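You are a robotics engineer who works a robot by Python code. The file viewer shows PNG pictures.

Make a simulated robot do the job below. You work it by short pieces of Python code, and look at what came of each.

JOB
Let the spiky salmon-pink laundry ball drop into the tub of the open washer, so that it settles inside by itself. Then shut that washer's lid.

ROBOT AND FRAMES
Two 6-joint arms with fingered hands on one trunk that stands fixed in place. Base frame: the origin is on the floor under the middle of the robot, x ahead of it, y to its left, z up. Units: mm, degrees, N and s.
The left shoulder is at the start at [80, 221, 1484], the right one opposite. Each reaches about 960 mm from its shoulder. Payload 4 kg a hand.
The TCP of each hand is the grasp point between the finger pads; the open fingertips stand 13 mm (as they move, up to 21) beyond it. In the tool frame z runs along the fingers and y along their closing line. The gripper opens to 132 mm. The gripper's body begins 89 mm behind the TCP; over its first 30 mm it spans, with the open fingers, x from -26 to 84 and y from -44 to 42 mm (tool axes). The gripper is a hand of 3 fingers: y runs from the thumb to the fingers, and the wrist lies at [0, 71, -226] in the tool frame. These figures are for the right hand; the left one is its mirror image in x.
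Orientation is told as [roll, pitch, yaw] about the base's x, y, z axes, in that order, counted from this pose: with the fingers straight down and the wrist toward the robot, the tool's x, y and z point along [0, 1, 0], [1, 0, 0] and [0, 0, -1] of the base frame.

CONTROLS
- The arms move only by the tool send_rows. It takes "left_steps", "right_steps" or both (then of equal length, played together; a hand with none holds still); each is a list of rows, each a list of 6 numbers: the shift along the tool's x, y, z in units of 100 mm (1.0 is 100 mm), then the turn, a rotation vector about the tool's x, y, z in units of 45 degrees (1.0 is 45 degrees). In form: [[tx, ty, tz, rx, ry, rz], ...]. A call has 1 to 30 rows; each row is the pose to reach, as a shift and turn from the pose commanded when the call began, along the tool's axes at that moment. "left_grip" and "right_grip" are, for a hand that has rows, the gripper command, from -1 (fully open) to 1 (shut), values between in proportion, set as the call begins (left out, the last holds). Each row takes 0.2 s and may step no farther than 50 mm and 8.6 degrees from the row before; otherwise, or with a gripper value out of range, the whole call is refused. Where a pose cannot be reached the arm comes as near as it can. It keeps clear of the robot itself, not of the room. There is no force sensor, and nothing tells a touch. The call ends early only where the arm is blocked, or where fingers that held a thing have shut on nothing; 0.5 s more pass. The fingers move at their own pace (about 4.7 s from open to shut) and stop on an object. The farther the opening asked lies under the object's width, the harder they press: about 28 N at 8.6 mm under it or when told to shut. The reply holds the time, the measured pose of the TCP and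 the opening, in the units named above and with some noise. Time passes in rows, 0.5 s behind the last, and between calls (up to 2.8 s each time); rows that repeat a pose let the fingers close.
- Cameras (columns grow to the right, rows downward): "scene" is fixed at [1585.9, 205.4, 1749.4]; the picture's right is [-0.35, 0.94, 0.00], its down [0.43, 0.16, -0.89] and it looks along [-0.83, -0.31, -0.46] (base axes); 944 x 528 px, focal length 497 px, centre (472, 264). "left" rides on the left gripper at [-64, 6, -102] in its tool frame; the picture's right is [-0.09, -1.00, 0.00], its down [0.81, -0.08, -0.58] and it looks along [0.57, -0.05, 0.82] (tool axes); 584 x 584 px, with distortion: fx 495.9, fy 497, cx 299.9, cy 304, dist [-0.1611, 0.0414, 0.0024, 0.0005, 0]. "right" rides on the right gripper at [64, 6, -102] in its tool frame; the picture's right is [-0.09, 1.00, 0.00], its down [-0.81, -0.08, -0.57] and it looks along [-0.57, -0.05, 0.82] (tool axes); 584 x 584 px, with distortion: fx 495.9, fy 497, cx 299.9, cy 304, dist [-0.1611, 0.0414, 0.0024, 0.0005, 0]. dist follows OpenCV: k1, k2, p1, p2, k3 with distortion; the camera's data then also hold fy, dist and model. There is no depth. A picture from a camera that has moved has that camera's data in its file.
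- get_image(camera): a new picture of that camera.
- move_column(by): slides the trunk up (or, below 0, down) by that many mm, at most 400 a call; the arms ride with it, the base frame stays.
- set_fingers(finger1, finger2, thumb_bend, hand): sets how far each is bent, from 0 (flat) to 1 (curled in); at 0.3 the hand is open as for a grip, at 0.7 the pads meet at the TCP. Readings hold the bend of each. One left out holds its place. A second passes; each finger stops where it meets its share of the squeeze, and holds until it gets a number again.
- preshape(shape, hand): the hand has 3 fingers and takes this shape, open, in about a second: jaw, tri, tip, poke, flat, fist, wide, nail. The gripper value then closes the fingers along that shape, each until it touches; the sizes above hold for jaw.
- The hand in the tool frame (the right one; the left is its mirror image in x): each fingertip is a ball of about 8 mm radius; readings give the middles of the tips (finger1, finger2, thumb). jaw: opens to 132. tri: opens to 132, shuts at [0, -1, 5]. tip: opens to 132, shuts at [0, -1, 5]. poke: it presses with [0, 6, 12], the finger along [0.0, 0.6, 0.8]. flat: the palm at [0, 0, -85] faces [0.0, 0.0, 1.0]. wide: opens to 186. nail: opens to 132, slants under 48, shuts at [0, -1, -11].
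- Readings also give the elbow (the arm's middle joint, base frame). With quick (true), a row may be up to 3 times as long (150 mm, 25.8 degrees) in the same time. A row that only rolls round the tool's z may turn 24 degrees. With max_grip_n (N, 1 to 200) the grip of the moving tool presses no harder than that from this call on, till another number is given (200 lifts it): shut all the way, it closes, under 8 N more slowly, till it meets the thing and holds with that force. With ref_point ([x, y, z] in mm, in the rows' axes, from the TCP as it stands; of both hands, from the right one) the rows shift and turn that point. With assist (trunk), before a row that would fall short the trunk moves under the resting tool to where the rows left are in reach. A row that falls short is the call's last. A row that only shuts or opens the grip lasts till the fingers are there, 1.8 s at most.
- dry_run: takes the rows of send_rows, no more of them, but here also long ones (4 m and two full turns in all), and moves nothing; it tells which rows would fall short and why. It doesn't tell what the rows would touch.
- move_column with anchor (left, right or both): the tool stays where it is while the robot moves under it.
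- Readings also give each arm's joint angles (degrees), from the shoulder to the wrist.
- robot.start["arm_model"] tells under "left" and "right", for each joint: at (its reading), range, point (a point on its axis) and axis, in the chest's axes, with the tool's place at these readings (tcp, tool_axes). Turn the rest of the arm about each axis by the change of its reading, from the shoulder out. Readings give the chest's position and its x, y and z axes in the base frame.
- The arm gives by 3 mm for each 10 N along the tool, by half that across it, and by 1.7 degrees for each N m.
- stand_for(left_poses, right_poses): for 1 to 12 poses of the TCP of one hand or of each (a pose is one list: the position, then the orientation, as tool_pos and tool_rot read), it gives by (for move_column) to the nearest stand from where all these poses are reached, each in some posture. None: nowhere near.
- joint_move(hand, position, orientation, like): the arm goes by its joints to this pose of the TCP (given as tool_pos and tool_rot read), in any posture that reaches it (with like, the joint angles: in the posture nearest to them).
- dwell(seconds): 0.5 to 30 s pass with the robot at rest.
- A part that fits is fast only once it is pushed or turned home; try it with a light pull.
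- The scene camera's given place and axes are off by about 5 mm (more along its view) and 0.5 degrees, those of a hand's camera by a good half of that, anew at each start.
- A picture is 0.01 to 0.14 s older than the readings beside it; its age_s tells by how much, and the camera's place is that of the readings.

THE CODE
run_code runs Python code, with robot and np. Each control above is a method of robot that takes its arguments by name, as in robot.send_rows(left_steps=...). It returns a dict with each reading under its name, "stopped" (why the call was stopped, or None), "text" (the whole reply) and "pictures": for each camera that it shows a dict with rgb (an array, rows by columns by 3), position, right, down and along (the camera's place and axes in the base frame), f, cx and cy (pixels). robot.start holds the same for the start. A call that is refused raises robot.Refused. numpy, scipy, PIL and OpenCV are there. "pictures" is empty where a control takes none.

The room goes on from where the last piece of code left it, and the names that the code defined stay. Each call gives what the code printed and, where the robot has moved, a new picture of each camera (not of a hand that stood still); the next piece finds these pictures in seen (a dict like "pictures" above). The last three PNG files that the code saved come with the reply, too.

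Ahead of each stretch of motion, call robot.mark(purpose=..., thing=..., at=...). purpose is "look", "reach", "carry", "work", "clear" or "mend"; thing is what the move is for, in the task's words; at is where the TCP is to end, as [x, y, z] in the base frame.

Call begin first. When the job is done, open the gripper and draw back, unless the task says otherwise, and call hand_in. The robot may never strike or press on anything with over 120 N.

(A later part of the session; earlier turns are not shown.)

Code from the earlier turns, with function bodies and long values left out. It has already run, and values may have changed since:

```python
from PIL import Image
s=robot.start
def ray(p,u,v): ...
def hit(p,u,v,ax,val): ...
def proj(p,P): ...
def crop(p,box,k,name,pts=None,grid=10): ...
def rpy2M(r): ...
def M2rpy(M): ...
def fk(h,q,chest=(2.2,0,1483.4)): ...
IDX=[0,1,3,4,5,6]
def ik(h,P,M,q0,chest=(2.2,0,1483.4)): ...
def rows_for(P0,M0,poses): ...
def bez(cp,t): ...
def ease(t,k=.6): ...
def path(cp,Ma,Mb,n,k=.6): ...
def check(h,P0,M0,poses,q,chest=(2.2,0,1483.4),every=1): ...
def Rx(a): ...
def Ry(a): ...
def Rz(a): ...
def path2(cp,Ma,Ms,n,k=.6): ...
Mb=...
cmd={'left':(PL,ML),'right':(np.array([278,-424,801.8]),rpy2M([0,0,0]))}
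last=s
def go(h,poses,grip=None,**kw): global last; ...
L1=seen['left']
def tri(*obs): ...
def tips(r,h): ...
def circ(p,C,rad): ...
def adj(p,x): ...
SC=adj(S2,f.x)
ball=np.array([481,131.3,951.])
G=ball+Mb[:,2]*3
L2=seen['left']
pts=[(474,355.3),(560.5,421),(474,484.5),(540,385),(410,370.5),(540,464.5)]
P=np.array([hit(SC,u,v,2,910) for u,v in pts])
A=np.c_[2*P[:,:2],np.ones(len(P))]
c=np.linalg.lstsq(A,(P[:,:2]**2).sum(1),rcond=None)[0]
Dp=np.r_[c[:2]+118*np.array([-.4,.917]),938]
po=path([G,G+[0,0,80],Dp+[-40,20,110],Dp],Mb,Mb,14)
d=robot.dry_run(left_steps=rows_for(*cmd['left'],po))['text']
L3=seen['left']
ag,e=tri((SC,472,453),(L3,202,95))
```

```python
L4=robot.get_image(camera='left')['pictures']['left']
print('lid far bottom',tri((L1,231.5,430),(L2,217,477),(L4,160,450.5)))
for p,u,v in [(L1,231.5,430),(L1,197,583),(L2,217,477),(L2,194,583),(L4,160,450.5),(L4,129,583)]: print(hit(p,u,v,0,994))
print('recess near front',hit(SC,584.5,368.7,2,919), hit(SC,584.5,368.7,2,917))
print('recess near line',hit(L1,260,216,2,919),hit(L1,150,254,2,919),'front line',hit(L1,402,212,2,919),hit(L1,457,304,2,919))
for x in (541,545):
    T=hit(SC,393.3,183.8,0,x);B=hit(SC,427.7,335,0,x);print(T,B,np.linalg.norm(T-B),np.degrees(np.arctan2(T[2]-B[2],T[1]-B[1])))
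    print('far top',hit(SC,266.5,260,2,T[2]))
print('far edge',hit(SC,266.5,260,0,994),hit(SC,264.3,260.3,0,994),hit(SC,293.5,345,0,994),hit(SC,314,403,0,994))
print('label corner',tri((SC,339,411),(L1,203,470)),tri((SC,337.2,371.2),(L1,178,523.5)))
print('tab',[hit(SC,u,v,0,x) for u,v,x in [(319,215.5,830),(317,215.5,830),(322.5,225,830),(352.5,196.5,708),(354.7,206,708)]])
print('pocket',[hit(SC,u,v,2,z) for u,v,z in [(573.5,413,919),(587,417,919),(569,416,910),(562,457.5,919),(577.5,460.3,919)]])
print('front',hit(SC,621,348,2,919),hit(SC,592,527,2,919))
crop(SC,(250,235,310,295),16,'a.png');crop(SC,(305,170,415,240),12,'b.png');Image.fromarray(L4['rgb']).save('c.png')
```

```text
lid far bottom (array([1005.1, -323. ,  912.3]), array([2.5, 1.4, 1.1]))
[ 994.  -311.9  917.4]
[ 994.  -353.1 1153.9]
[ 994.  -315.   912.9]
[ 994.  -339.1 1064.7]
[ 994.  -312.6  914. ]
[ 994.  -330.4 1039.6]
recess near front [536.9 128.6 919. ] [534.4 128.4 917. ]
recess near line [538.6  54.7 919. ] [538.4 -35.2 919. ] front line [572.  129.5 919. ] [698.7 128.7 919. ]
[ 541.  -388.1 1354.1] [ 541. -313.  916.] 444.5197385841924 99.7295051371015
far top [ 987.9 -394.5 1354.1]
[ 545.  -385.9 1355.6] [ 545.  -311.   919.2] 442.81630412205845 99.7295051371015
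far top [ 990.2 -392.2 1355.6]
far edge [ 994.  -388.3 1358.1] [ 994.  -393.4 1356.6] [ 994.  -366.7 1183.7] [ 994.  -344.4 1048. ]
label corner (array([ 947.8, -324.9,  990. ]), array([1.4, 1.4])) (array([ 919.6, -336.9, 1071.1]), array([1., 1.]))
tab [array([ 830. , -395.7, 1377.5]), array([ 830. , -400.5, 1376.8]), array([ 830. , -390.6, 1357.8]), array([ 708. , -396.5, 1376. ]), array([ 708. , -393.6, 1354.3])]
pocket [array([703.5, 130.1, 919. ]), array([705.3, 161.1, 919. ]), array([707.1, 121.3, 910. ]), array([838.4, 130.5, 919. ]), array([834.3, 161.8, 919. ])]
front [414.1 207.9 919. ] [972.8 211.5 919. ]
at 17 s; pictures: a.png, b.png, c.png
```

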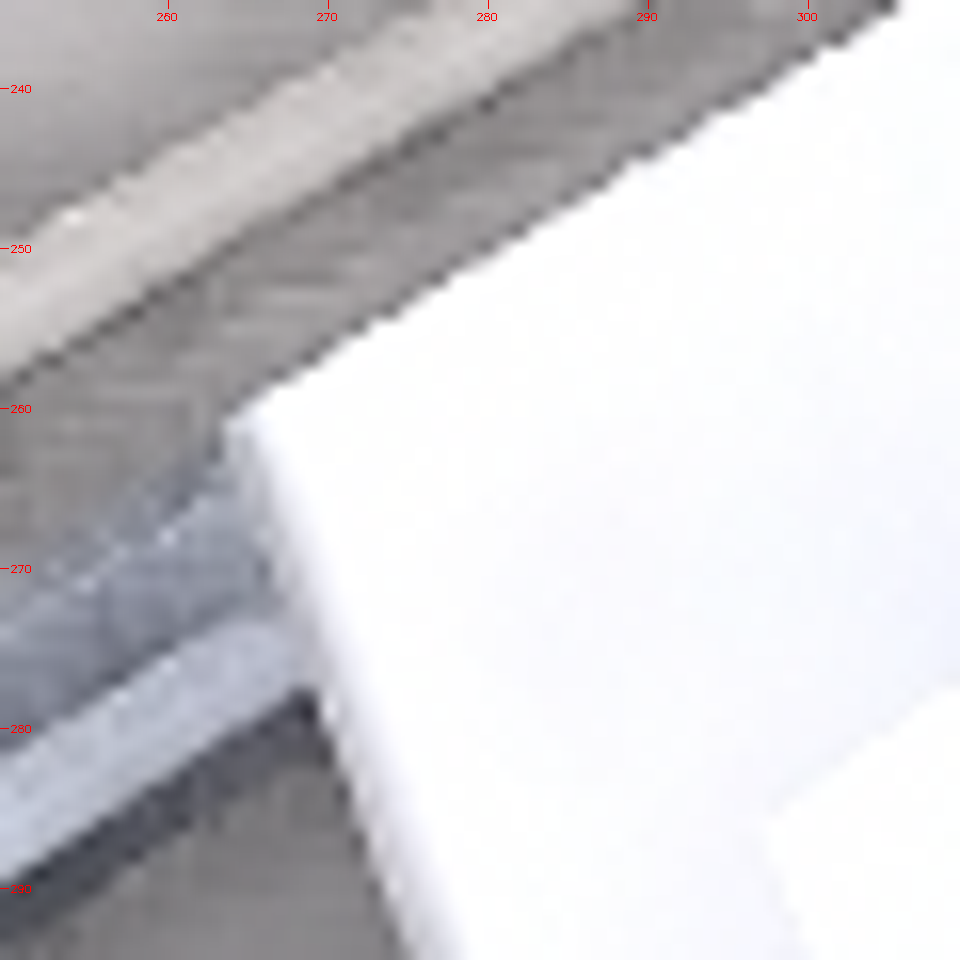

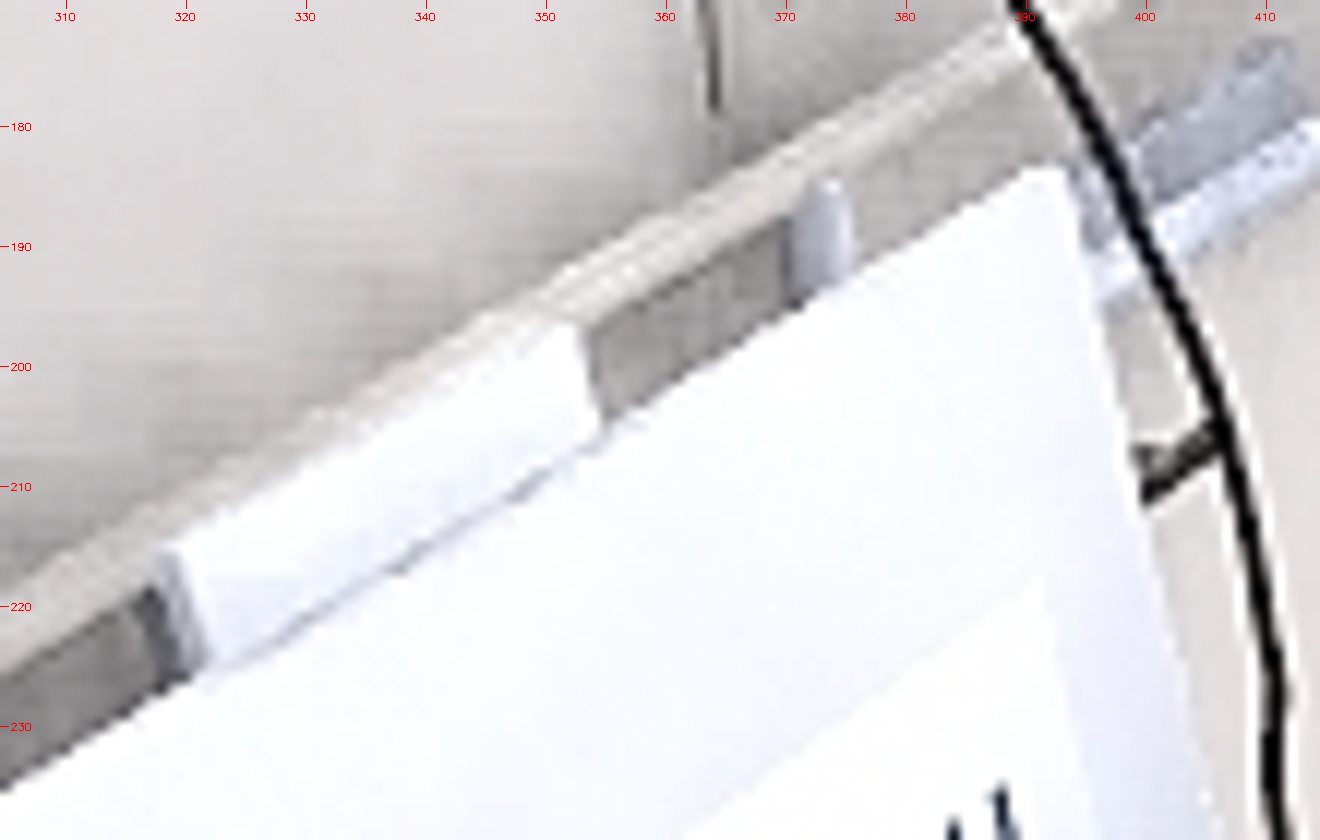

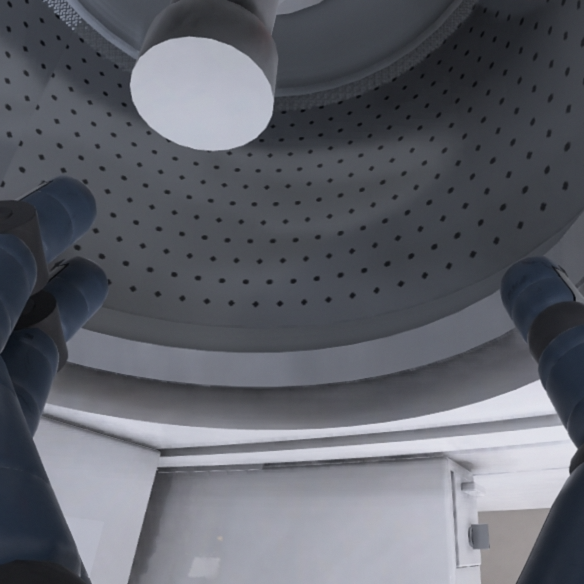

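```python
H=np.array([0,-317.,915.]);ex=np.array([1.,0,0])
def lidf(th):
    t=np.radians(th);return np.array([0,np.cos(t),np.sin(t)]),np.array([0,-np.sin(t),np.cos(t)])
def lidpose(th,be,ph,x=562,rad=418,off=0):
    er,n=lidf(th);b,p=np.radians(be),np.radians(ph)
    d=np.cos(b)*ex-np.sin(b)*er;z=np.cos(p)*d-np.sin(p)*n;y=np.sin(p)*d+np.cos(p)*n
    M=np.c_[np.cross(y,z),y,z]
    return H+x*ex+rad*er+off*n-4.5*z,M
qL=np.array(last['left_joint angles'])
for h,b0,p0,b1,p1,q0 in [('left',0,-30,40,42,qL),('left',15,-25,30,42,qL),('right',20,0,0,42,s['right_joint angles'])]:
    print(h,b0,p0,b1,p1)
    po=[lidpose(100-97*t,b0+(b1-b0)*t,p0+(p1-p0)*t) for t in np.linspace(1,0,9)]
    check(h,*po[0],po,q0)
```

```text
left 0 -30 40 42
0 [559.4 102.4 940. ] q [ -8.   2. 101.   1. -96. -32.] e0.0 elb [ 128.  214. 1110.] wr [ 467.  169. 1147.] step 0 0.0
1 [ 558.9   88.  1027. ] q [ -15.    1.  115.   -9. -104.  -25.] e0.0 elb [ 123.  209. 1109.] wr [ 435.  124. 1225.] step 88 10.9
2 [ 558.4   55.6 1109. ] q [ -26.    4.  123.  -23. -110.  -20.] e0.0 elb [ 139.  192. 1112.] wr [ 405.   63. 1288.] step 88 11.6
3 [ 558.1    6.8 1182.2] q [ -38.   10.  124.  -39. -114.  -21.] e0.0 elb [ 163.  157. 1121.] wr [ 377.   -8. 1334.] step 88 12.3
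4 [ 557.8  -56.2 1243.6] q [ -48.   17.  120.  -55. -112.  -25.] e0.0 elb [ 179.  111. 1137.] wr [ 354.  -83. 1360.] step 88 13.0
5 [ 557.7 -130.6 1290.4] q [ -56.   24.  111.  -68. -106.  -28.] e0.0 elb [ 185.   67. 1156.] wr [ 337. -157. 1370.] step 88 13.7
6 [ 557.7 -213.  1320.6] q [-61.  30.  99. -76. -97. -31.] e0.0 elb [ 187.   28. 1178.] wr [ 326. -225. 1366.] step 88 14.3
7 [ 557.8 -299.9 1333. ] q [-64.  36.  86. -82. -87. -32.] e0.0 elb [ 189.   -5. 1202.] wr [ 323. -284. 1353.] step 88 15.0
8 [ 558.1 -387.4 1327. ] q [-66.  43.  71. -86. -76. -34.] e0.0 elb [ 195.  -36. 1233.] wr [ 327. -337. 1336.] step 88 15.6
left 15 -25 30 42
0 [559.1 101.9 940. ] q [-11.   0. 102.  -0. -96. -20.] e0.0 elb [ 119.  214. 1109.] wr [ 455.  151. 1146.] step 0 0.0
1 [ 558.7   87.6 1026.9] q [ -18.    0.  115.  -11. -104.  -16.] e0.0 elb [ 119.  208. 1109.] wr [ 428.  107. 1223.] step 88 11.0
2 [ 558.3   55.3 1108.9] q [ -28.    4.  122.  -25. -111.  -16.] e0.0 elb [ 140.  189. 1113.] wr [ 402.   50. 1286.] step 88 11.3
3 [ 558.1    6.7 1182.3] q [ -38.   11.  123.  -41. -115.  -21.] e2.6 elb [ 166.  154. 1123.] wr [ 380.  -15. 1334.] step 88 11.6
4 [ 557.9  -56.2 1243.9] q [ -48.   19.  119.  -55. -115.  -28.] e2.2 elb [ 188.  104. 1142.] wr [ 361.  -86. 1370.] step 88 11.8
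5 [ 557.8 -130.6 1290.9] q [ -55.   27.  110.  -66. -111.  -34.] e0.0 elb [ 198.   53. 1167.] wr [ 347. -159. 1394.] step 88 12.1
6 [ 557.8 -213.1 1321.4] q [ -60.   35.   99.  -72. -105.  -38.] e0.0 elb [ 201.    8. 1197.] wr [ 337. -231. 1403.] step 88 12.3
7 [ 557.9 -300.2 1333.9] q [-64.  42.  84. -76. -98. -40.] e0.0 elb [ 202.  -32. 1232.] wr [ 332. -301. 1403.] step 88 12.6
8 [ 558.1 -387.9 1328. ] q [-67.  51.  65. -77. -90. -40.] e0.0 elb [ 205.  -69. 1278.] wr [ 332. -368. 1393.] step 88 12.8
right 20 0 0 42
0 [558.7 100.3 939.9] q [-41.  14.  84.  -3. -91.  41.] e0.0 elb [ 179. -136. 1130.] wr [ 438.   90. 1143.] step 0 0.0
1 [ 558.4   86.  1026.7] q [-38.   9. 103.   3. -93.  43.] e0.0 elb [ 158. -161. 1120.] wr [ 420.   42. 1213.] step 88 13.3
2 [ 558.2   53.8 1108.6] q [-32.   6. 118.  10. -94.  45.] e0.0 elb [ 146. -180. 1115.] wr [ 403.  -16. 1273.] step 88 13.1
3 [ 558.     5.3 1182. ] q [-24.   4. 130.  19. -95.  49.] e0.0 elb [ 140. -194. 1112.] wr [ 388.  -81. 1322.] step 88 12.9
4 [ 557.9  -57.6 1243.7] q [-13.   4. 138.  31. -97.  53.] e0.0 elb [ 143. -206. 1112.] wr [ 375. -153. 1360.] step 88 12.7
5 [ 557.8 -132.  1290.9] q [  2.   5. 143.  45. -98.  59.] e0.0 elb [ 155. -223. 1114.] wr [ 365. -229. 1387.] step 88 12.5
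6 [ 557.7 -214.6 1321.5] q [ 18.   8. 143.  60. -98.  66.] e0.0 elb [ 169. -249. 1118.] wr [ 356. -309. 1401.] step 88 12.3
7 [ 557.7 -301.9 1334.1] q [ 32.  12. 138.  73. -96.  72.] e0.0 elb [ 178. -282. 1125.] wr [ 350. -390. 1403.] step 88 12.0
8 [ 557.8 -389.9 1328.2] q [ 44.  16. 129.  83. -95.  76.] e0.0 elb [ 181. -316. 1133.] wr [ 346. -473. 1392.] step 88 11.8
at 17 s; pictures: none, as the robot has not moved
```

```python
def spheres(h,q,P,M,w):
    pts=fk(h,q)[2];o=[]
    for t in np.linspace(0,1,8): o.append(('fore',pts[4]*(1-t)+pts[5]*t,55))
    o.append(('wrist',pts[5],70))
    sx=-1 if h=='left' else 1
    for nm,p,rr in [('body',[0,0,-115],48),('body',[0,30,-170],45),('cam',[sx*68,6,-108],26)]: o.append((nm,P+M@np.array(p),rr))
    a=w/2+8.5
    for x,sg,nm in [(12,1,'fing'),(-12,1,'fing'),(0,-1,'thumb')]:
        for y,z,rr in [(a,5,8),(a*.8+17,-11,9),(a*.38+35,-40,12)]: o.append((nm,P+M@np.array([x,sg*y,z]),rr))
    return o
def dbox(p,lo,hi): 
    d=np.maximum(np.array(lo)-p,p-np.array(hi));return np.linalg.norm(np.maximum(d,0))+min(d.max(),0)
def clear(h,poses,q,w,th=None):
    for i,(P,M) in enumerate(poses):
        q,e=ik(h,P,M,q);sp=spheres(h,q,P,M,w)
        cb=min((min(dbox(c,[410,-460,900],[521,-85,1122]),dbox(c,[410,-460,900],[521,-42,1085]))-rr,nm) for nm,c,rr in sp)
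        ws=min((dbox(c,[410,-460,0],[1100,212,919])-rr,nm) for nm,c,rr in sp)
        out=''
        if th is not None:
            er,n=lidf(th if np.isscalar(th) else th[i])
            out='lid %.0f %s'%min((dbox(np.array([c[0],(c-H)@er,(c-H)@n]),[540,0,-4],[996,446,4])-rr,nm) for nm,c,rr in sp)
        print(i,P.round(0),q[IDX].round(0),'e%.1f'%e,'coin %.0f %s'%cb,'top %.0f %s'%ws,out)
    return q
G0,M0=lidpose(99.8,0,-30,x=569,rad=416)
preL=G0-M0[:,2]*65
po=path2([Dp,Dp+[5,-10,170],[590,-220,1320],preL],Mb,[Rz(-35)@Ry(-50)@rpy2M([0,0,-90]),M0,M0],22,k=.55)
q=clear('left',po,qL,70,99.8)
print(robot.dry_run(left_steps=rows_for(*cmd['left'],po+[(G0,M0)]))['text'])
check('left',*cmd['left'],po,qL,every=3)
```

```text
0 [726.   6. 950.] [-22.  28.  64. -38. -61. -82.] e0.0 coin 40 wrist top 13 fing lid 269 fing
1 [725.   4. 966.] [-22.  27.  68. -38. -61. -83.] e0.0 coin 43 wrist top 28 fing lid 270 fing
2 [724.  -0. 984.] [-23.  25.  72. -37. -62. -83.] e0.0 coin 48 wrist top 46 fing lid 270 fing
3 [ 721.   -7. 1006.] [-23.  24.  77. -37. -63. -82.] e0.0 coin 53 wrist top 67 fing lid 267 fing
4 [ 716.  -15. 1030.] [-24.  22.  82. -38. -63. -81.] e0.0 coin 56 wrist top 90 fing lid 263 fing
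5 [ 710.  -27. 1055.] [-26.  21.  87. -39. -64. -80.] e0.0 coin 59 wrist top 115 fing lid 256 fing
6 [ 701.  -42. 1083.] [-28.  20.  91. -40. -65. -78.] e0.0 coin 63 wrist top 142 fing lid 246 fing
7 [ 691.  -60. 1111.] [-30.  19.  95. -42. -65. -75.] e0.0 coin 61 cam top 169 fing lid 234 fing
8 [ 679.  -80. 1139.] [-33.  18.  99. -46. -66. -72.] e0.0 coin 54 cam top 197 fing lid 219 fing
9 [ 665. -102. 1167.] [-36.  18. 101. -49. -67. -68.] e0.0 coin 45 cam top 211 fore lid 202 fing
10 [ 650. -127. 1194.] [-40.  18. 103. -53. -68. -65.] e0.0 coin 39 cam top 220 fore lid 182 fing
11 [ 634. -152. 1220.] [-44.  19. 104. -58. -69. -61.] e0.0 coin 48 cam top 229 fore lid 161 fing
12 [ 617. -179. 1243.] [-48.  20. 104. -63. -70. -58.] e0.0 coin 63 cam top 238 fore lid 140 fing
13 [ 601. -205. 1264.] [-52.  22. 103. -67. -71. -55.] e0.0 coin 77 cam top 248 fore lid 117 fing
14 [ 585. -231. 1281.] [-55.  23. 101. -71. -72. -52.] e0.0 coin 89 cam top 257 fore lid 95 fing
15 [ 570. -255. 1296.] [-59.  25.  99. -75. -74. -49.] e0.0 coin 99 cam top 266 fore lid 74 fing
16 [ 556. -278. 1308.] [-61.  27.  97. -78. -75. -47.] e0.0 coin 107 cam top 275 fore lid 54 fing
17 [ 543. -298. 1317.] [-64.  29.  94. -81. -76. -45.] e0.0 coin 114 cam top 284 fore lid 37 fing
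18 [ 532. -316. 1323.] [-66.  31.  92. -83. -77. -44.] e0.0 coin 118 cam top 292 fore lid 29 fing
19 [ 522. -331. 1327.] [-67.  33.  89. -84. -78. -42.] e0.0 coin 121 cam top 299 fore lid 29 fing
20 [ 515. -344. 1330.] [-68.  34.  87. -85. -79. -41.] e0.0 coin 123 cam top 304 fore lid 35 fing
21 [ 509. -354. 1331.] [-69.  35.  86. -86. -80. -40.] e0.0 coin 124 cam top 309 fore lid 41 fing
every row is in reach
left fingertips at the last pose, as now bent (base frame): [[538.0, -439.0, 1304.0], [539.0, -443.0, 1328.0], [599.0, -336.0, 1334.0]]
0 [725.9   6.1 950.2] q [-22.  28.  64. -38. -61. -82.] e0.0 elb [ 276.  141. 1172.] wr [ 594.   12. 1146.] step 12 1.6
3 [ 720.9   -6.5 1005.8] q [-23.  24.  77. -37. -63. -82.] e0.0 elb [ 253.  147. 1157.] wr [ 568.   12. 1185.] step 23 2.9
6 [ 701.2  -41.9 1082.6] q [-28.  20.  91. -40. -65. -78.] e0.0 elb [ 225.  145. 1144.] wr [ 520.   -9. 1231.] step 32 4.0
9 [ 664.7 -102.4 1167.1] q [-36.  18. 101. -49. -67. -68.] e0.0 elb [ 203.  130. 1139.] wr [ 458.  -58. 1273.] step 39 4.3
12 [ 617.4 -178.7 1242.8] q [-48.  20. 104. -63. -70. -58.] e0.0 elb [ 191.   98. 1145.] wr [ 395. -129. 1304.] step 39 3.6
15 [ 569.8 -254.9 1296.2] q [-59.  25.  99. -75. -74. -49.] e0.0 elb [ 183.   54. 1161.] wr [ 341. -204. 1325.] step 32 2.3
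18 [ 531.8 -316.  1323.3] q [-66.  31.  92. -83. -77. -44.] e0.0 elb [ 174.   15. 1182.] wr [ 301. -265. 1335.] step 22 0.9
21 [ 508.8 -353.6 1330.8] q [-69.  35.  86. -86. -80. -40.] e0.0 elb [ 168.   -9. 1198.] wr [ 278. -303. 1340.] step 11 0.1
at 17 s; pictures: scene
```

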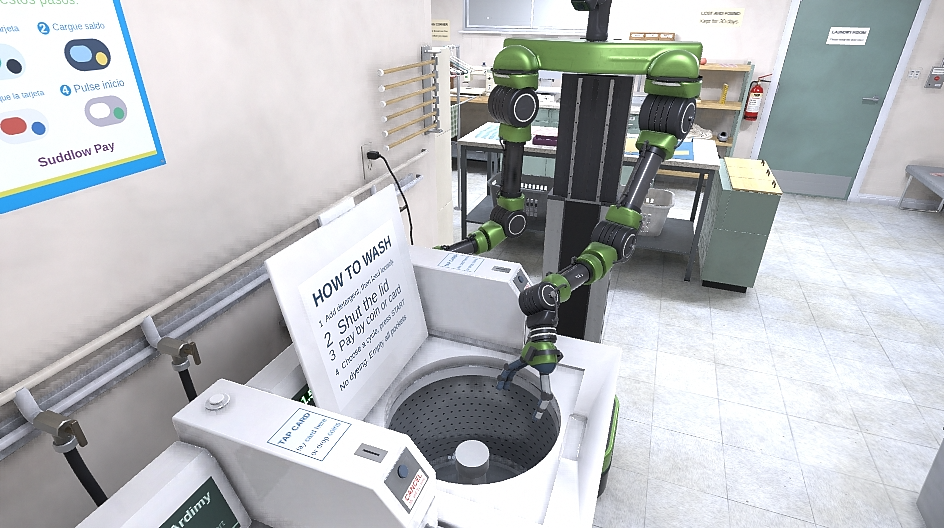

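```python
po=path2([Dp,Dp+[5,-5,175],[595,-205,1340],preL],Mb,[Rz(-35)@Ry(-50)@rpy2M([0,0,-90]),M0,M0],22,k=.55)
d=robot.dry_run(left_steps=rows_for(*cmd['left'],po))['text'];print(d)
assert d.startswith('every')
robot.mark(purpose='reach',thing="washer's lid",at=[float(v) for v in G0])
r=go('left',po,grip=0.0)
```

```text
every row is in reach
left fingertips at the last pose, as now bent (base frame): [[482.0, -407.0, 1310.0], [483.0, -411.0, 1333.0], [543.0, -304.0, 1340.0]]
stopped None t 21.8 cmd [ 508.8 -353.6 1330.8] [  85.1    8.5 -120.4]
{'left_tool_pos': [508.6, -353.2, 1330.4], 'left_tool_rot': [85.1, 8.4, -120.2], 'left_gripper_width': 65.8, 'left_shape': 'jaw', 'left_bend': [0.5, 0.5, 0.5], 'left_fingertips': [[-12.7, 41.0, 4.8], [12.3, 40.2, 6.9], [0.2, -42.4, 4.0]], 'left_joint angles': [-69.5, 34.8, 0.0, 86.0, -86.2, -80.1, -40.5], 'left_elbow': [168.3, -7.8, 1198.2], "left joints allow a turn about the tool's z of": [100.0, -230.0], 'chest position': [3.5, -3.3, 1484.7]}
at 22 s; pictures: scene, left
```

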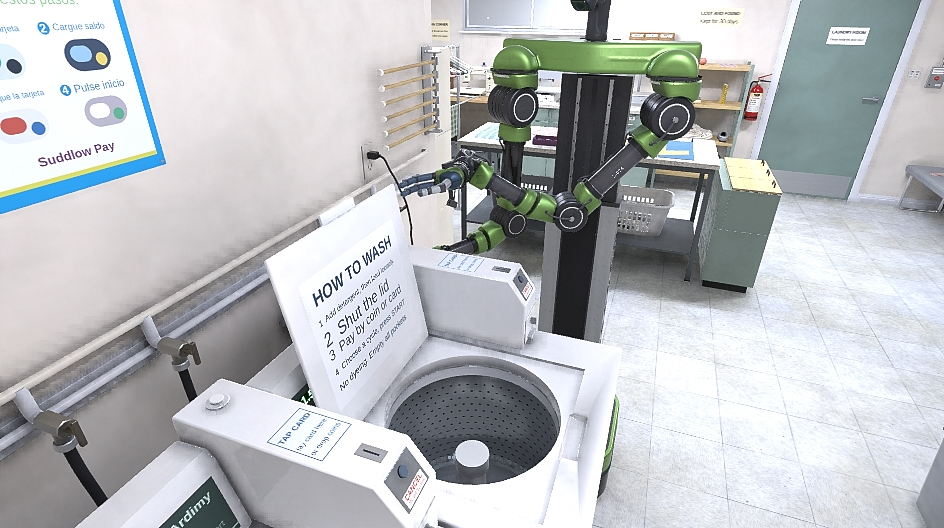

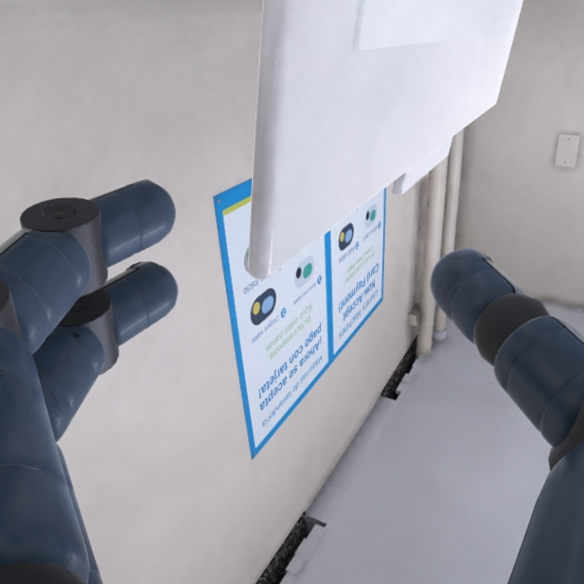

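```python
L5=seen['left'];r5=r;Sc5=dict(SC);Sc5['rgb']=seen['scene']['rgb']
print('near corner',tri((L5,260,276),(SC,391.8,183.8)))
print('far corner',tri((L5,497,103),(SC,266,260)))
print('label',tri((L5,355,50),(SC,391.3,217.3)))
print('tab near',tri((L5,402,194),(SC,352.5,196.5)),'far',tri((L5,448,155),(SC,319,215.5)))
print([hit(L5,u,v,0,542) for u,v in[(249,268),(271,270),(260,279),(263,0),(283,0)]])
er,n=lidf(99.8)
C=[H+x*ex+rr*er+o*n for x in(540,996) for rr in (300,350,400,446) for o in(-4,4)]
crop(L5,(0,0,584,400),2,'a.png',pts=proj(L5,C),grid=50)
crop(Sc5,(360,140,500,220),10,'b.png',pts=np.vstack([proj(SC,C),proj(SC,tips(r5,'left'))]))
```

```text
near corner (array([ 543.6, -391.1, 1353.9]), array([0.6, 0.6]))
far corner (array([ 994.7, -388.1, 1355.8]), array([2.6, 2.6]))
label (array([ 587.4, -373.9, 1283.3]), array([1.1, 1.1]))
tab near (array([ 708.9, -396.1, 1374.9]), array([1.4, 1.4])) far (array([ 828.1, -397.2, 1375.8]), array([0.7, 0.7]))
[array([ 542. , -394.2, 1350. ]), array([ 542. , -384.9, 1348.9]), array([ 542. , -390. , 1353.4]), array([ 542. , -379.9, 1266.4]), array([ 542. , -373.6, 1266.9])]
at 22 s; pictures: a.png, b.png
```

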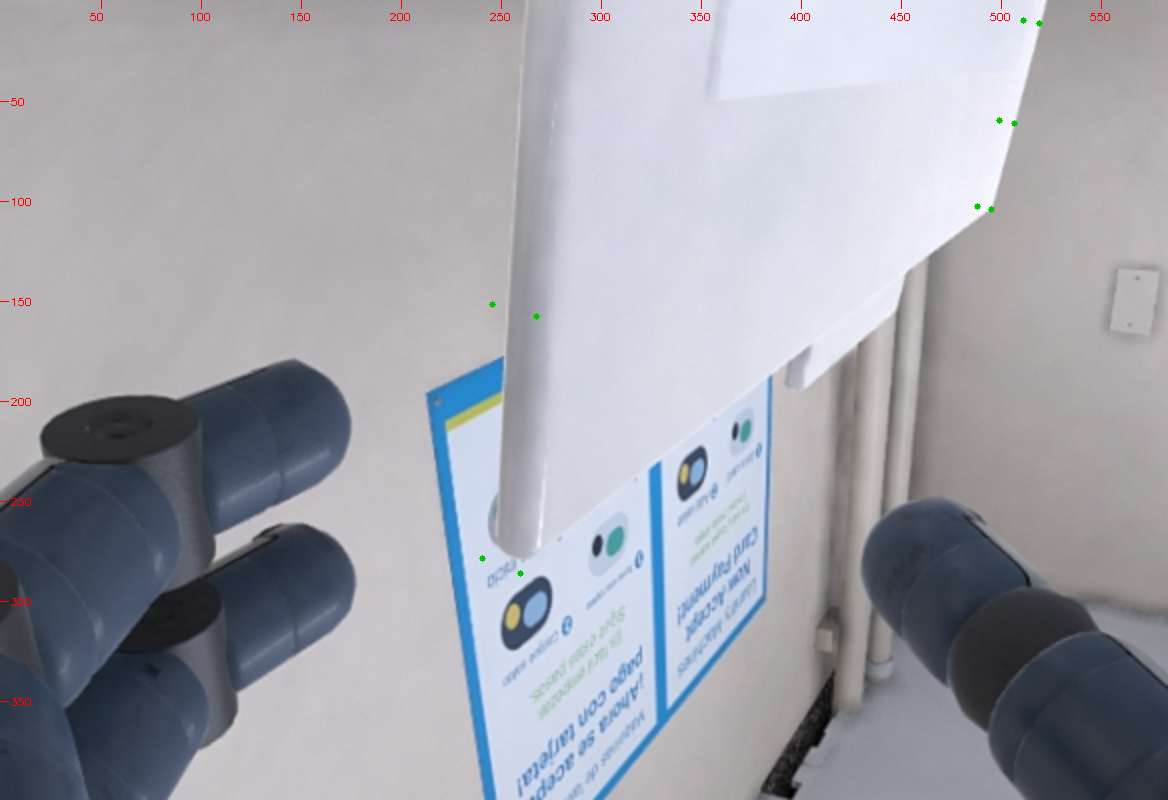

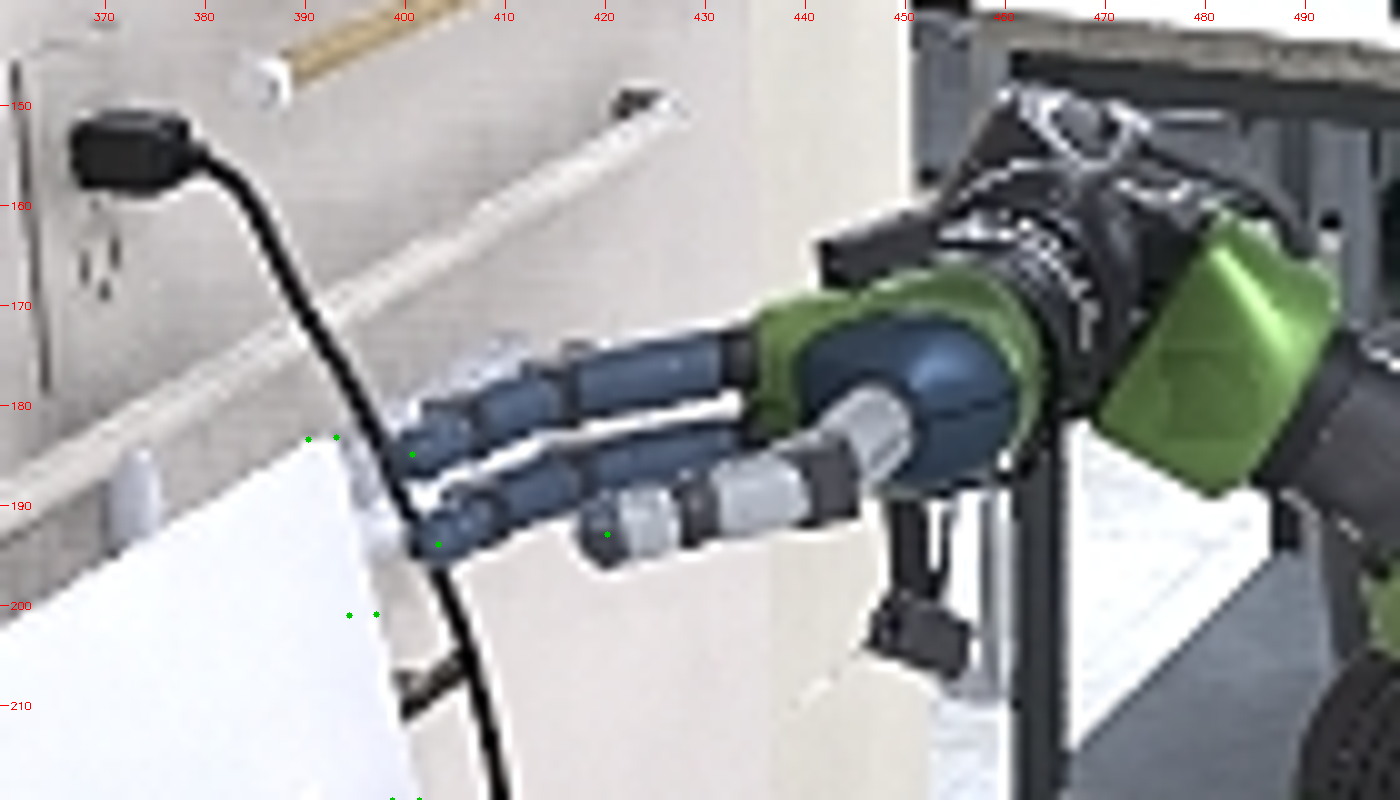

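```python
TH0=99.6;TH1=4.5
def arc(th):
    t=(TH0-th)/(TH0-TH1)
    return lidpose(th,40*t,-30+72*t,x=571-3*t,rad=416)
G0,M0=arc(TH0)
qL=np.array(last['left_joint angles'])
pa=[arc(t) for t in np.linspace(TH0,TH1,22)]
clear('left',pa,qL,19,np.linspace(TH0,TH1,22))
print(robot.dry_run(left_steps=rows_for(*cmd['left'],pa))['text'])
```

```text
0 [ 567. -384. 1326.] [-65.  43.  71. -85. -76. -33.] e0.0 coin 119 cam top 307 fore lid 3 thumb
1 [ 567. -352. 1330.] [-65.  40.  77. -84. -80. -33.] e0.0 coin 121 cam top 303 fore lid 4 thumb
2 [ 567. -319. 1331.] [-64.  38.  82. -82. -84. -32.] e0.0 coin 123 cam top 299 fore lid 4 thumb
3 [ 566. -287. 1330.] [-63.  35.  87. -81. -88. -32.] e0.0 coin 123 cam top 295 fore lid 5 thumb
4 [ 566. -254. 1327.] [-62.  33.  92. -79. -92. -31.] e0.0 coin 122 cam top 292 fore lid 5 thumb
5 [ 566. -222. 1321.] [-61.  31.  97. -76. -96. -30.] e0.0 coin 121 cam top 288 fore lid 5 thumb
6 [ 566. -190. 1312.] [-59.  29. 102. -73. -99. -30.] e0.0 coin 117 cam top 284 fore lid 6 thumb
7 [ 566. -160. 1301.] [ -57.   27.  106.  -70. -103.  -29.] e0.0 coin 113 cam top 280 fore lid 6 thumb
8 [ 566. -130. 1288.] [ -55.   24.  110.  -67. -106.  -28.] e0.0 coin 107 cam top 275 fore lid 6 thumb
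9 [ 565. -101. 1272.] [ -52.   22.  113.  -63. -108.  -27.] e0.0 coin 100 cam top 269 fore lid 6 fing
10 [ 565.  -74. 1254.] [ -49.   20.  116.  -58. -111.  -26.] e0.0 coin 91 cam top 263 fore lid 6 fing
11 [ 565.  -48. 1234.] [ -46.   17.  119.  -53. -112.  -25.] e0.0 coin 80 cam top 257 fore lid 6 fing
12 [ 565.  -24. 1212.] [ -42.   15.  121.  -47. -114.  -23.] e0.0 coin 71 cam top 251 fore lid 6 fing
13 [ 565.   -1. 1188.] [ -38.   12.  122.  -41. -114.  -22.] e0.0 coin 67 cam top 245 thumb lid 5 fing
14 [ 565.   19. 1163.] [ -34.   10.  123.  -35. -114.  -21.] e0.0 coin 68 cam top 219 thumb lid 5 fing
15 [ 565.   38. 1136.] [ -30.    7.  123.  -28. -113.  -21.] e0.0 coin 68 cam top 192 thumb lid 5 fing
16 [ 565.   54. 1107.] [ -26.    6.  121.  -22. -111.  -21.] e0.0 coin 64 cam top 164 thumb lid 4 fing
17 [ 565.   68. 1078.] [ -22.    4.  119.  -17. -109.  -22.] e0.0 coin 65 cam top 134 thumb lid 4 fing
18 [ 565.   80. 1047.] [ -18.    3.  116.  -12. -106.  -24.] e0.0 coin 72 cam top 104 thumb lid 3 fing
19 [ 565.   89. 1016.] [ -14.    2.  112.   -8. -104.  -26.] e0.0 coin 85 cam top 72 thumb lid 2 fing
20 [565.  96. 983.] [ -11.    2.  107.   -4. -101.  -29.] e0.0 coin 97 cam top 40 thumb lid 2 fing
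21 [565. 100. 951.] [ -9.   3. 102.  -0. -98. -32.] e0.0 coin 107 cam top 8 thumb lid -0 thumb
every row is in reach
left fingertips at the last pose, as now bent (base frame): [[582.0, 67.0, 976.0], [598.0, 85.0, 977.0], [546.0, 117.0, 919.0]]
at 22 s; pictures: scene
```

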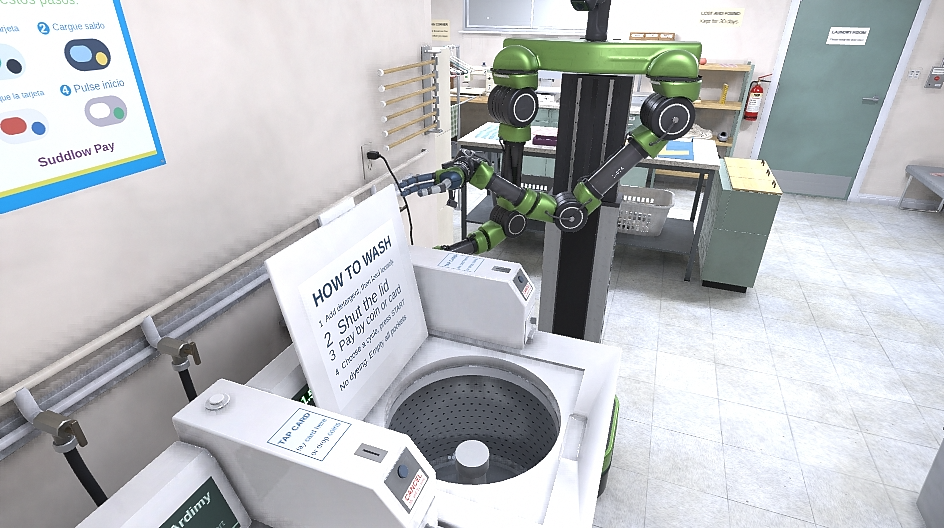

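```python
def arc(th):
    t=(TH0-th)/(TH0-TH1)
    return lidpose(th,40*t**1.5,-30+72*t**1.1,x=571-3*t,rad=416)
Pc=cmd['left'][0]
po=path([Pc,G0+[-35,3,0],G0],cmd['left'][1],M0,6)
r=go('left',po,grip=0.35,max_grip_n=200)
r=go('left',[(G0,M0)],grip=0.71)
```

```text
stopped None t 23.7 cmd [ 567.1 -384.2 1325.5] [  85.2    8.3 -120.4]
{'left_tool_pos': [566.4, -385.9, 1325.9], 'left_tool_rot': [85.1, 8.4, -120.2], 'left_gripper_width': 42.6, 'left_shape': 'jaw', 'left_bend': [0.57, 0.57, 0.57], 'left_fingertips': [[-12.0, 29.1, 5.4], [11.9, 29.1, 5.2], [0.5, -29.9, 4.4]], 'left_joint angles': [-65.5, 42.4, 0.0, 71.2, -85.7, -76.0, -33.5], 'left_elbow': [196.1, -36.6, 1233.6], "left joints allow a turn about the tool's z of": [110.0, -230.0], 'chest position': [3.6, -3.5, 1484.7]}
stopped None t 25.2 cmd [ 567.1 -384.2 1325.5] [  85.2    8.3 -120.4]
{'left_tool_pos': [566.3, -385.8, 1326.0], 'left_tool_rot': [85.1, 8.4, -120.2], 'left_gripper_width': 19.0, 'left_shape': 'jaw', 'left_bend': [0.64, 0.64, 0.64], 'left_fingertips': [[-12.3, 16.1, 4.9], [10.8, 17.1, 6.0], [-0.1, -18.8, 4.5]], 'left_joint angles': [-65.5, 42.4, 0.0, 71.2, -85.7, -76.0, -33.5], 'left_elbow': [196.1, -36.6, 1233.6], "left joints allow a turn about the tool's z of": [110.0, -230.0], 'chest position': [3.5, -3.5, 1484.7]}
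at 25 s; pictures: scene, left
```

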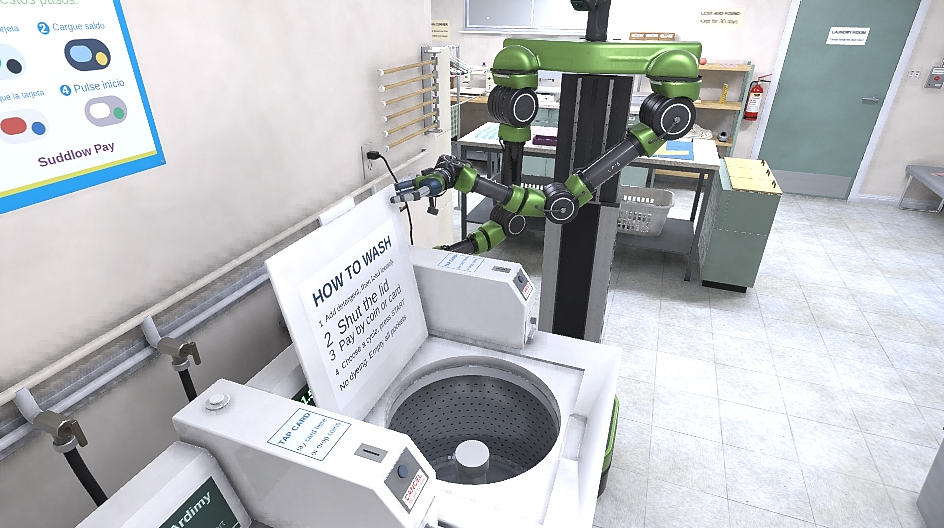

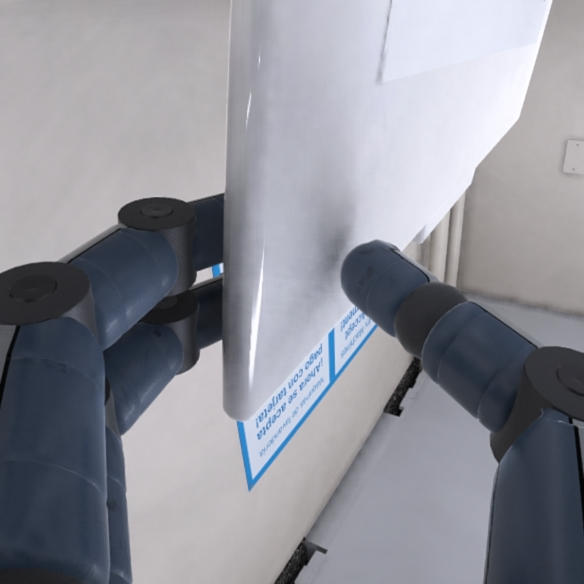

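```python
L6=seen['left']
print('corner',tri((L5,260,276),(L6,238,413),(SC,391.8,183.8)))
ths=[TH0+(55-TH0)*ease(t,.7) for t in np.arange(1,17)/16]
pa=[arc(t) for t in ths]
d=robot.dry_run(left_steps=rows_for(*cmd['left'],pa+[arc(t) for t in np.linspace(50,TH1,12)]))['text'];print(d)
assert d.startswith('every')
robot.mark(purpose='work',thing="washer's lid",at=[float(v) for v in arc(TH1)[0]])
r=go('left',pa)
```

```text
corner (array([ 543.6, -391.5, 1353.6]), array([0.5, 0.7, 0.9]))
every row is in reach
left fingertips at the last pose, as now bent (base frame): [[569.0, 79.0, 959.0], [586.0, 97.0, 960.0], [558.0, 106.0, 935.0]]
stopped None t 28.9 cmd [ 565.2  -77.9 1256.6] [ 76.3 -34.7 -88.5]
{'left_tool_pos': [567.4, -77.0, 1255.1], 'left_tool_rot': [76.1, -34.7, -88.1], 'left_gripper_width': 18.6, 'left_shape': 'jaw', 'left_bend': [0.64, 0.64, 0.64], 'left_fingertips': [[-12.2, 16.9, 5.9], [11.8, 17.5, 5.3], [-0.1, -18.8, 4.5]], 'left_joint angles': [-51.3, 17.4, 0.0, 115.3, -62.0, -105.7, -19.4], 'left_elbow': [172.0, 105.9, 1137.7], "left joints allow a turn about the tool's z of": [150.0, -180.0], 'chest position': [3.6, -0.8, 1484.0]}
at 29 s; pictures: scene, left
```

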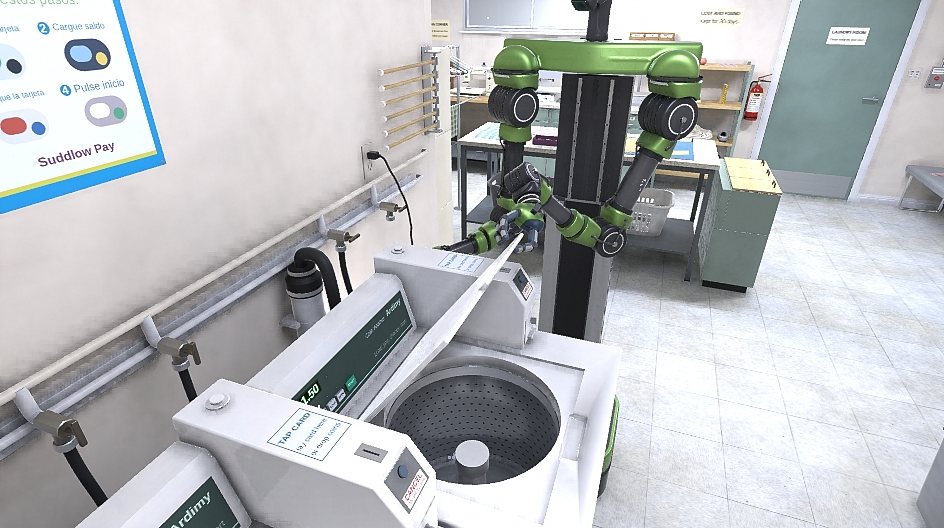

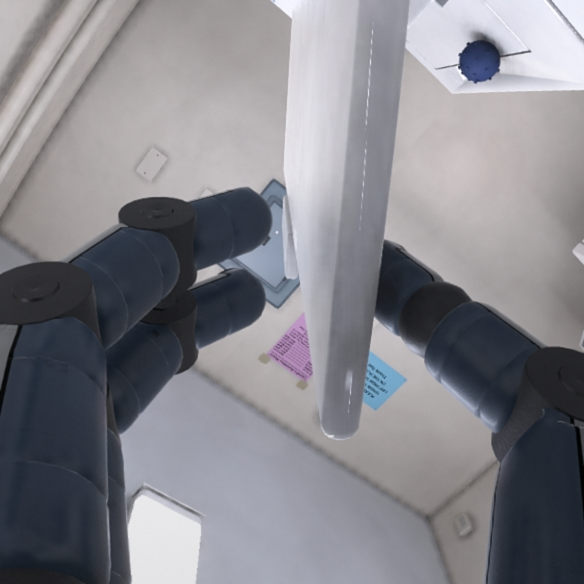

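```python
L7=seen['left']
c7=hit(L7,340,433,0,543.6);v=(c7-H)[1:];print(c7,np.linalg.norm(v),np.degrees(np.arctan2(v[1],v[0])))
v0=np.array([-391.5,1353.6])-H[1:];print(np.linalg.norm(v0))
assert abs(np.linalg.norm(v)-445)<8
ths=[55+(10-55)*ease(t,.7) for t in np.arange(1,17)/16]
r=go('left',[arc(t) for t in ths])
print(tips(r,'left'))
```

```text
[ 543.6  -52.3 1273. ] 445.19113308947294 53.52344750113616
444.88224284635135
stopped None t 32.7 cmd [565.3  94.3 990.3] [ 11.6 -46.  -45.4]
{'left_tool_pos': [565.8, 92.9, 988.9], 'left_tool_rot': [11.8, -46.4, -45.6], 'left_gripper_width': 18.2, 'left_shape': 'jaw', 'left_bend': [0.64, 0.64, 0.64], 'left_fingertips': [[-12.2, 16.9, 5.9], [11.8, 17.5, 5.3], [0.9, -17.7, 4.3]], 'left_joint angles': [-12.1, 1.3, 0.0, 109.1, -4.4, -100.4, -26.6], 'left_elbow': [127.0, 210.9, 1109.6], "left joints allow a turn about the tool's z of": [130.0, -200.0], 'chest position': [3.5, -1.0, 1483.9]}
[[570.5  72.8 995.4]
 [584.7  91.7 999.7]
 [560.6 100.8 973.3]]
at 33 s; pictures: scene, left
```

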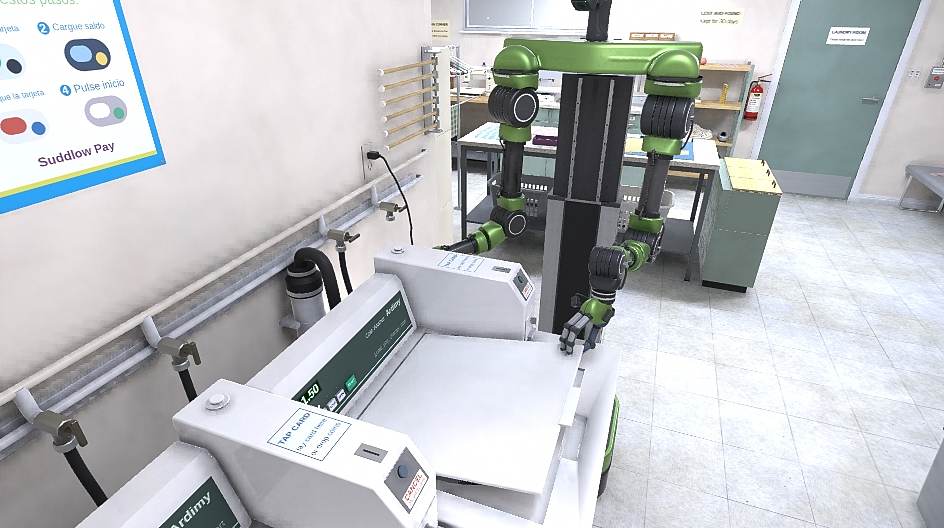

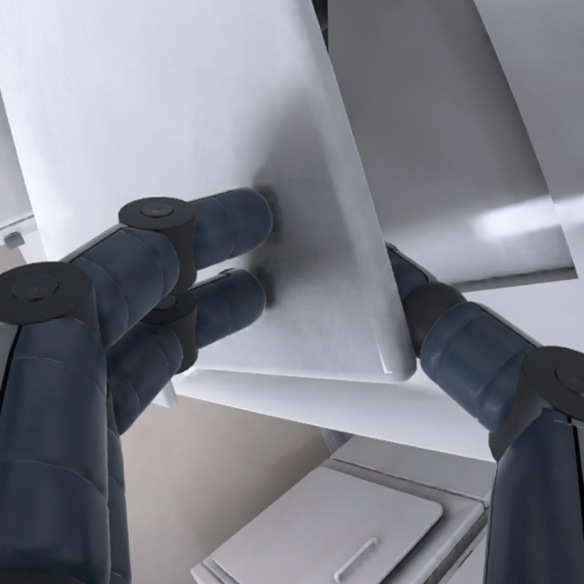

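```python
L8=seen['left'];r8=r
Pm=np.array(r['left_tool_pos']);Mm=rpy2M(r['left_tool_rot'])
def intool(u,v,x=0):
    o,d=ray(L8,u,v);o=Mm.T@(o-Pm);d=Mm.T@d;return o+d*(x-o[0])/d[0]
print('thumb tip',intool(375,273),'j2',intool(432,319),'j1 cap',intool(575,373,-11),'outer j2',intool(464,296))
print('corner',tri((L8,578,279),(SC,584.5,368.7)))
for z in(915,917,919,921): print(z,[hit(L8,u,v,2,z) for u,v in[(474,0),(549,195),(578,279),(465,292)]],hit(L1,260,216,2,z),hit(L1,402,212,2,z))
crop(L8,(340,150,584,470),4,'a.png',grid=20)
```

```text
thumb tip [  0.  -17.9   2.3] j2 [  0.  -28.6 -15.5] j1 cap [-11.  -45.6 -43.6] outer j2 [  0.  -39.1  -4.9]
corner (array([537.9, 129.4, 920.2]), array([0.8, 0.8]))
915 [array([540.1,  44.9, 915. ]), array([540.8, 104.8, 915. ]), array([540.6, 132.3, 915. ]), array([584.8, 132. , 915. ])] [542.9  51.5 915. ] [577.1 128.  915. ]
917 [array([539. ,  45.4, 917. ]), array([539.7, 104.4, 917. ]), array([539.5, 131.5, 917. ]), array([583.1, 131.2, 917. ])] [540.8  53.1 917. ] [574.5 128.7 917. ]
919 [array([538. ,  45.8, 919. ]), array([538.6, 104. , 919. ]), array([538.4, 130.7, 919. ]), array([581.4, 130.5, 919. ])] [538.6  54.7 919. ] [572.  129.5 919. ]
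921 [array([536.9,  46.3, 921. ]), array([537.5, 103.6, 921. ]), array([537.4, 130. , 921. ]), array([579.6, 129.7, 921. ])] [536.5  56.4 921. ] [569.5 130.3 921. ]
at 33 s; pictures: a.png
```

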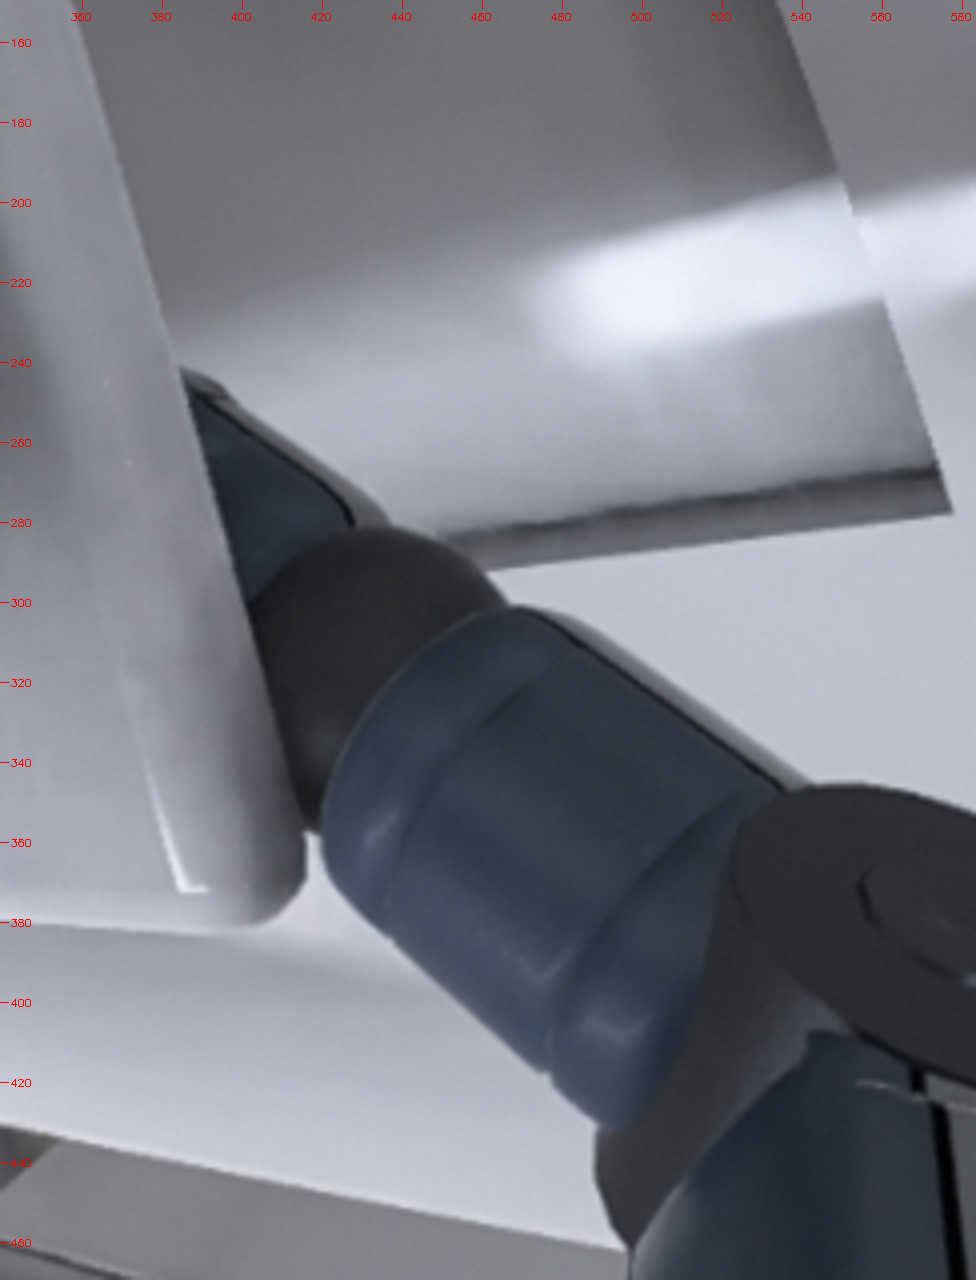

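```python
Pc,Mc=cmd['left'];Me=lidpose(3,38,39)[1]
tt=np.array([0,-21,4.4])
A=np.array([554,106,931.3])-Me@tt;B=np.array([522,119,931.3])-Me@tt
po=path([Pc,(Pc+A)/2+[2,1,0],A],Mc,Me,8,k=.8)+[(A+(B-A)*t,Me) for t in np.arange(1,10)/9]
clear('left',po[7::3],np.array(last['left_joint angles']),24)
robot.mark(purpose='work',thing="washer's lid",at=[float(v) for v in B])
r=go('left',po,grip=0.64)
print(tips(r,'left'))
```

```text
0 [562.  99. 950.] [ -8.   0. 103.   3. -94. -30.] e0.0 coin 107 cam top 4 thumb 
1 [551. 103. 950.] [ -7.  -1. 105.   3. -94. -30.] e0.0 coin 111 cam top 4 thumb 
2 [540. 108. 950.] [ -7.  -3. 107.   3. -95. -31.] e0.0 coin 116 cam top 4 thumb 
3 [530. 112. 950.] [ -6.  -5. 108.   3. -95. -31.] e0.0 coin 120 cam top 4 thumb 
stopped None t 37.2 cmd [529.7 112.  950. ] [  3.6 -49.1 -40.8]
{'left_tool_pos': [529.7, 112.4, 950.5], 'left_tool_rot': [3.5, -49.1, -40.9], 'left_gripper_width': 23.4, 'left_shape': 'jaw', 'left_bend': [0.63, 0.63, 0.62], 'left_fingertips': [[-11.3, 19.3, 6.1], [11.8, 19.4, 5.0], [-0.2, -21.3, 3.8]], 'left_joint angles': [-6.3, -4.9, 0.0, 108.7, 2.9, -94.8, -31.5], 'left_elbow': [86.5, 220.5, 1106.7], "left joints allow a turn about the tool's z of": [120.0, -210.0], 'chest position': [2.1, -0.4, 1484.2]}
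[[536.   92.5 960.6]
 [549.7 111.1 962.4]
 [521.4 119.7 931.9]]
at 37 s; pictures: scene, left
```

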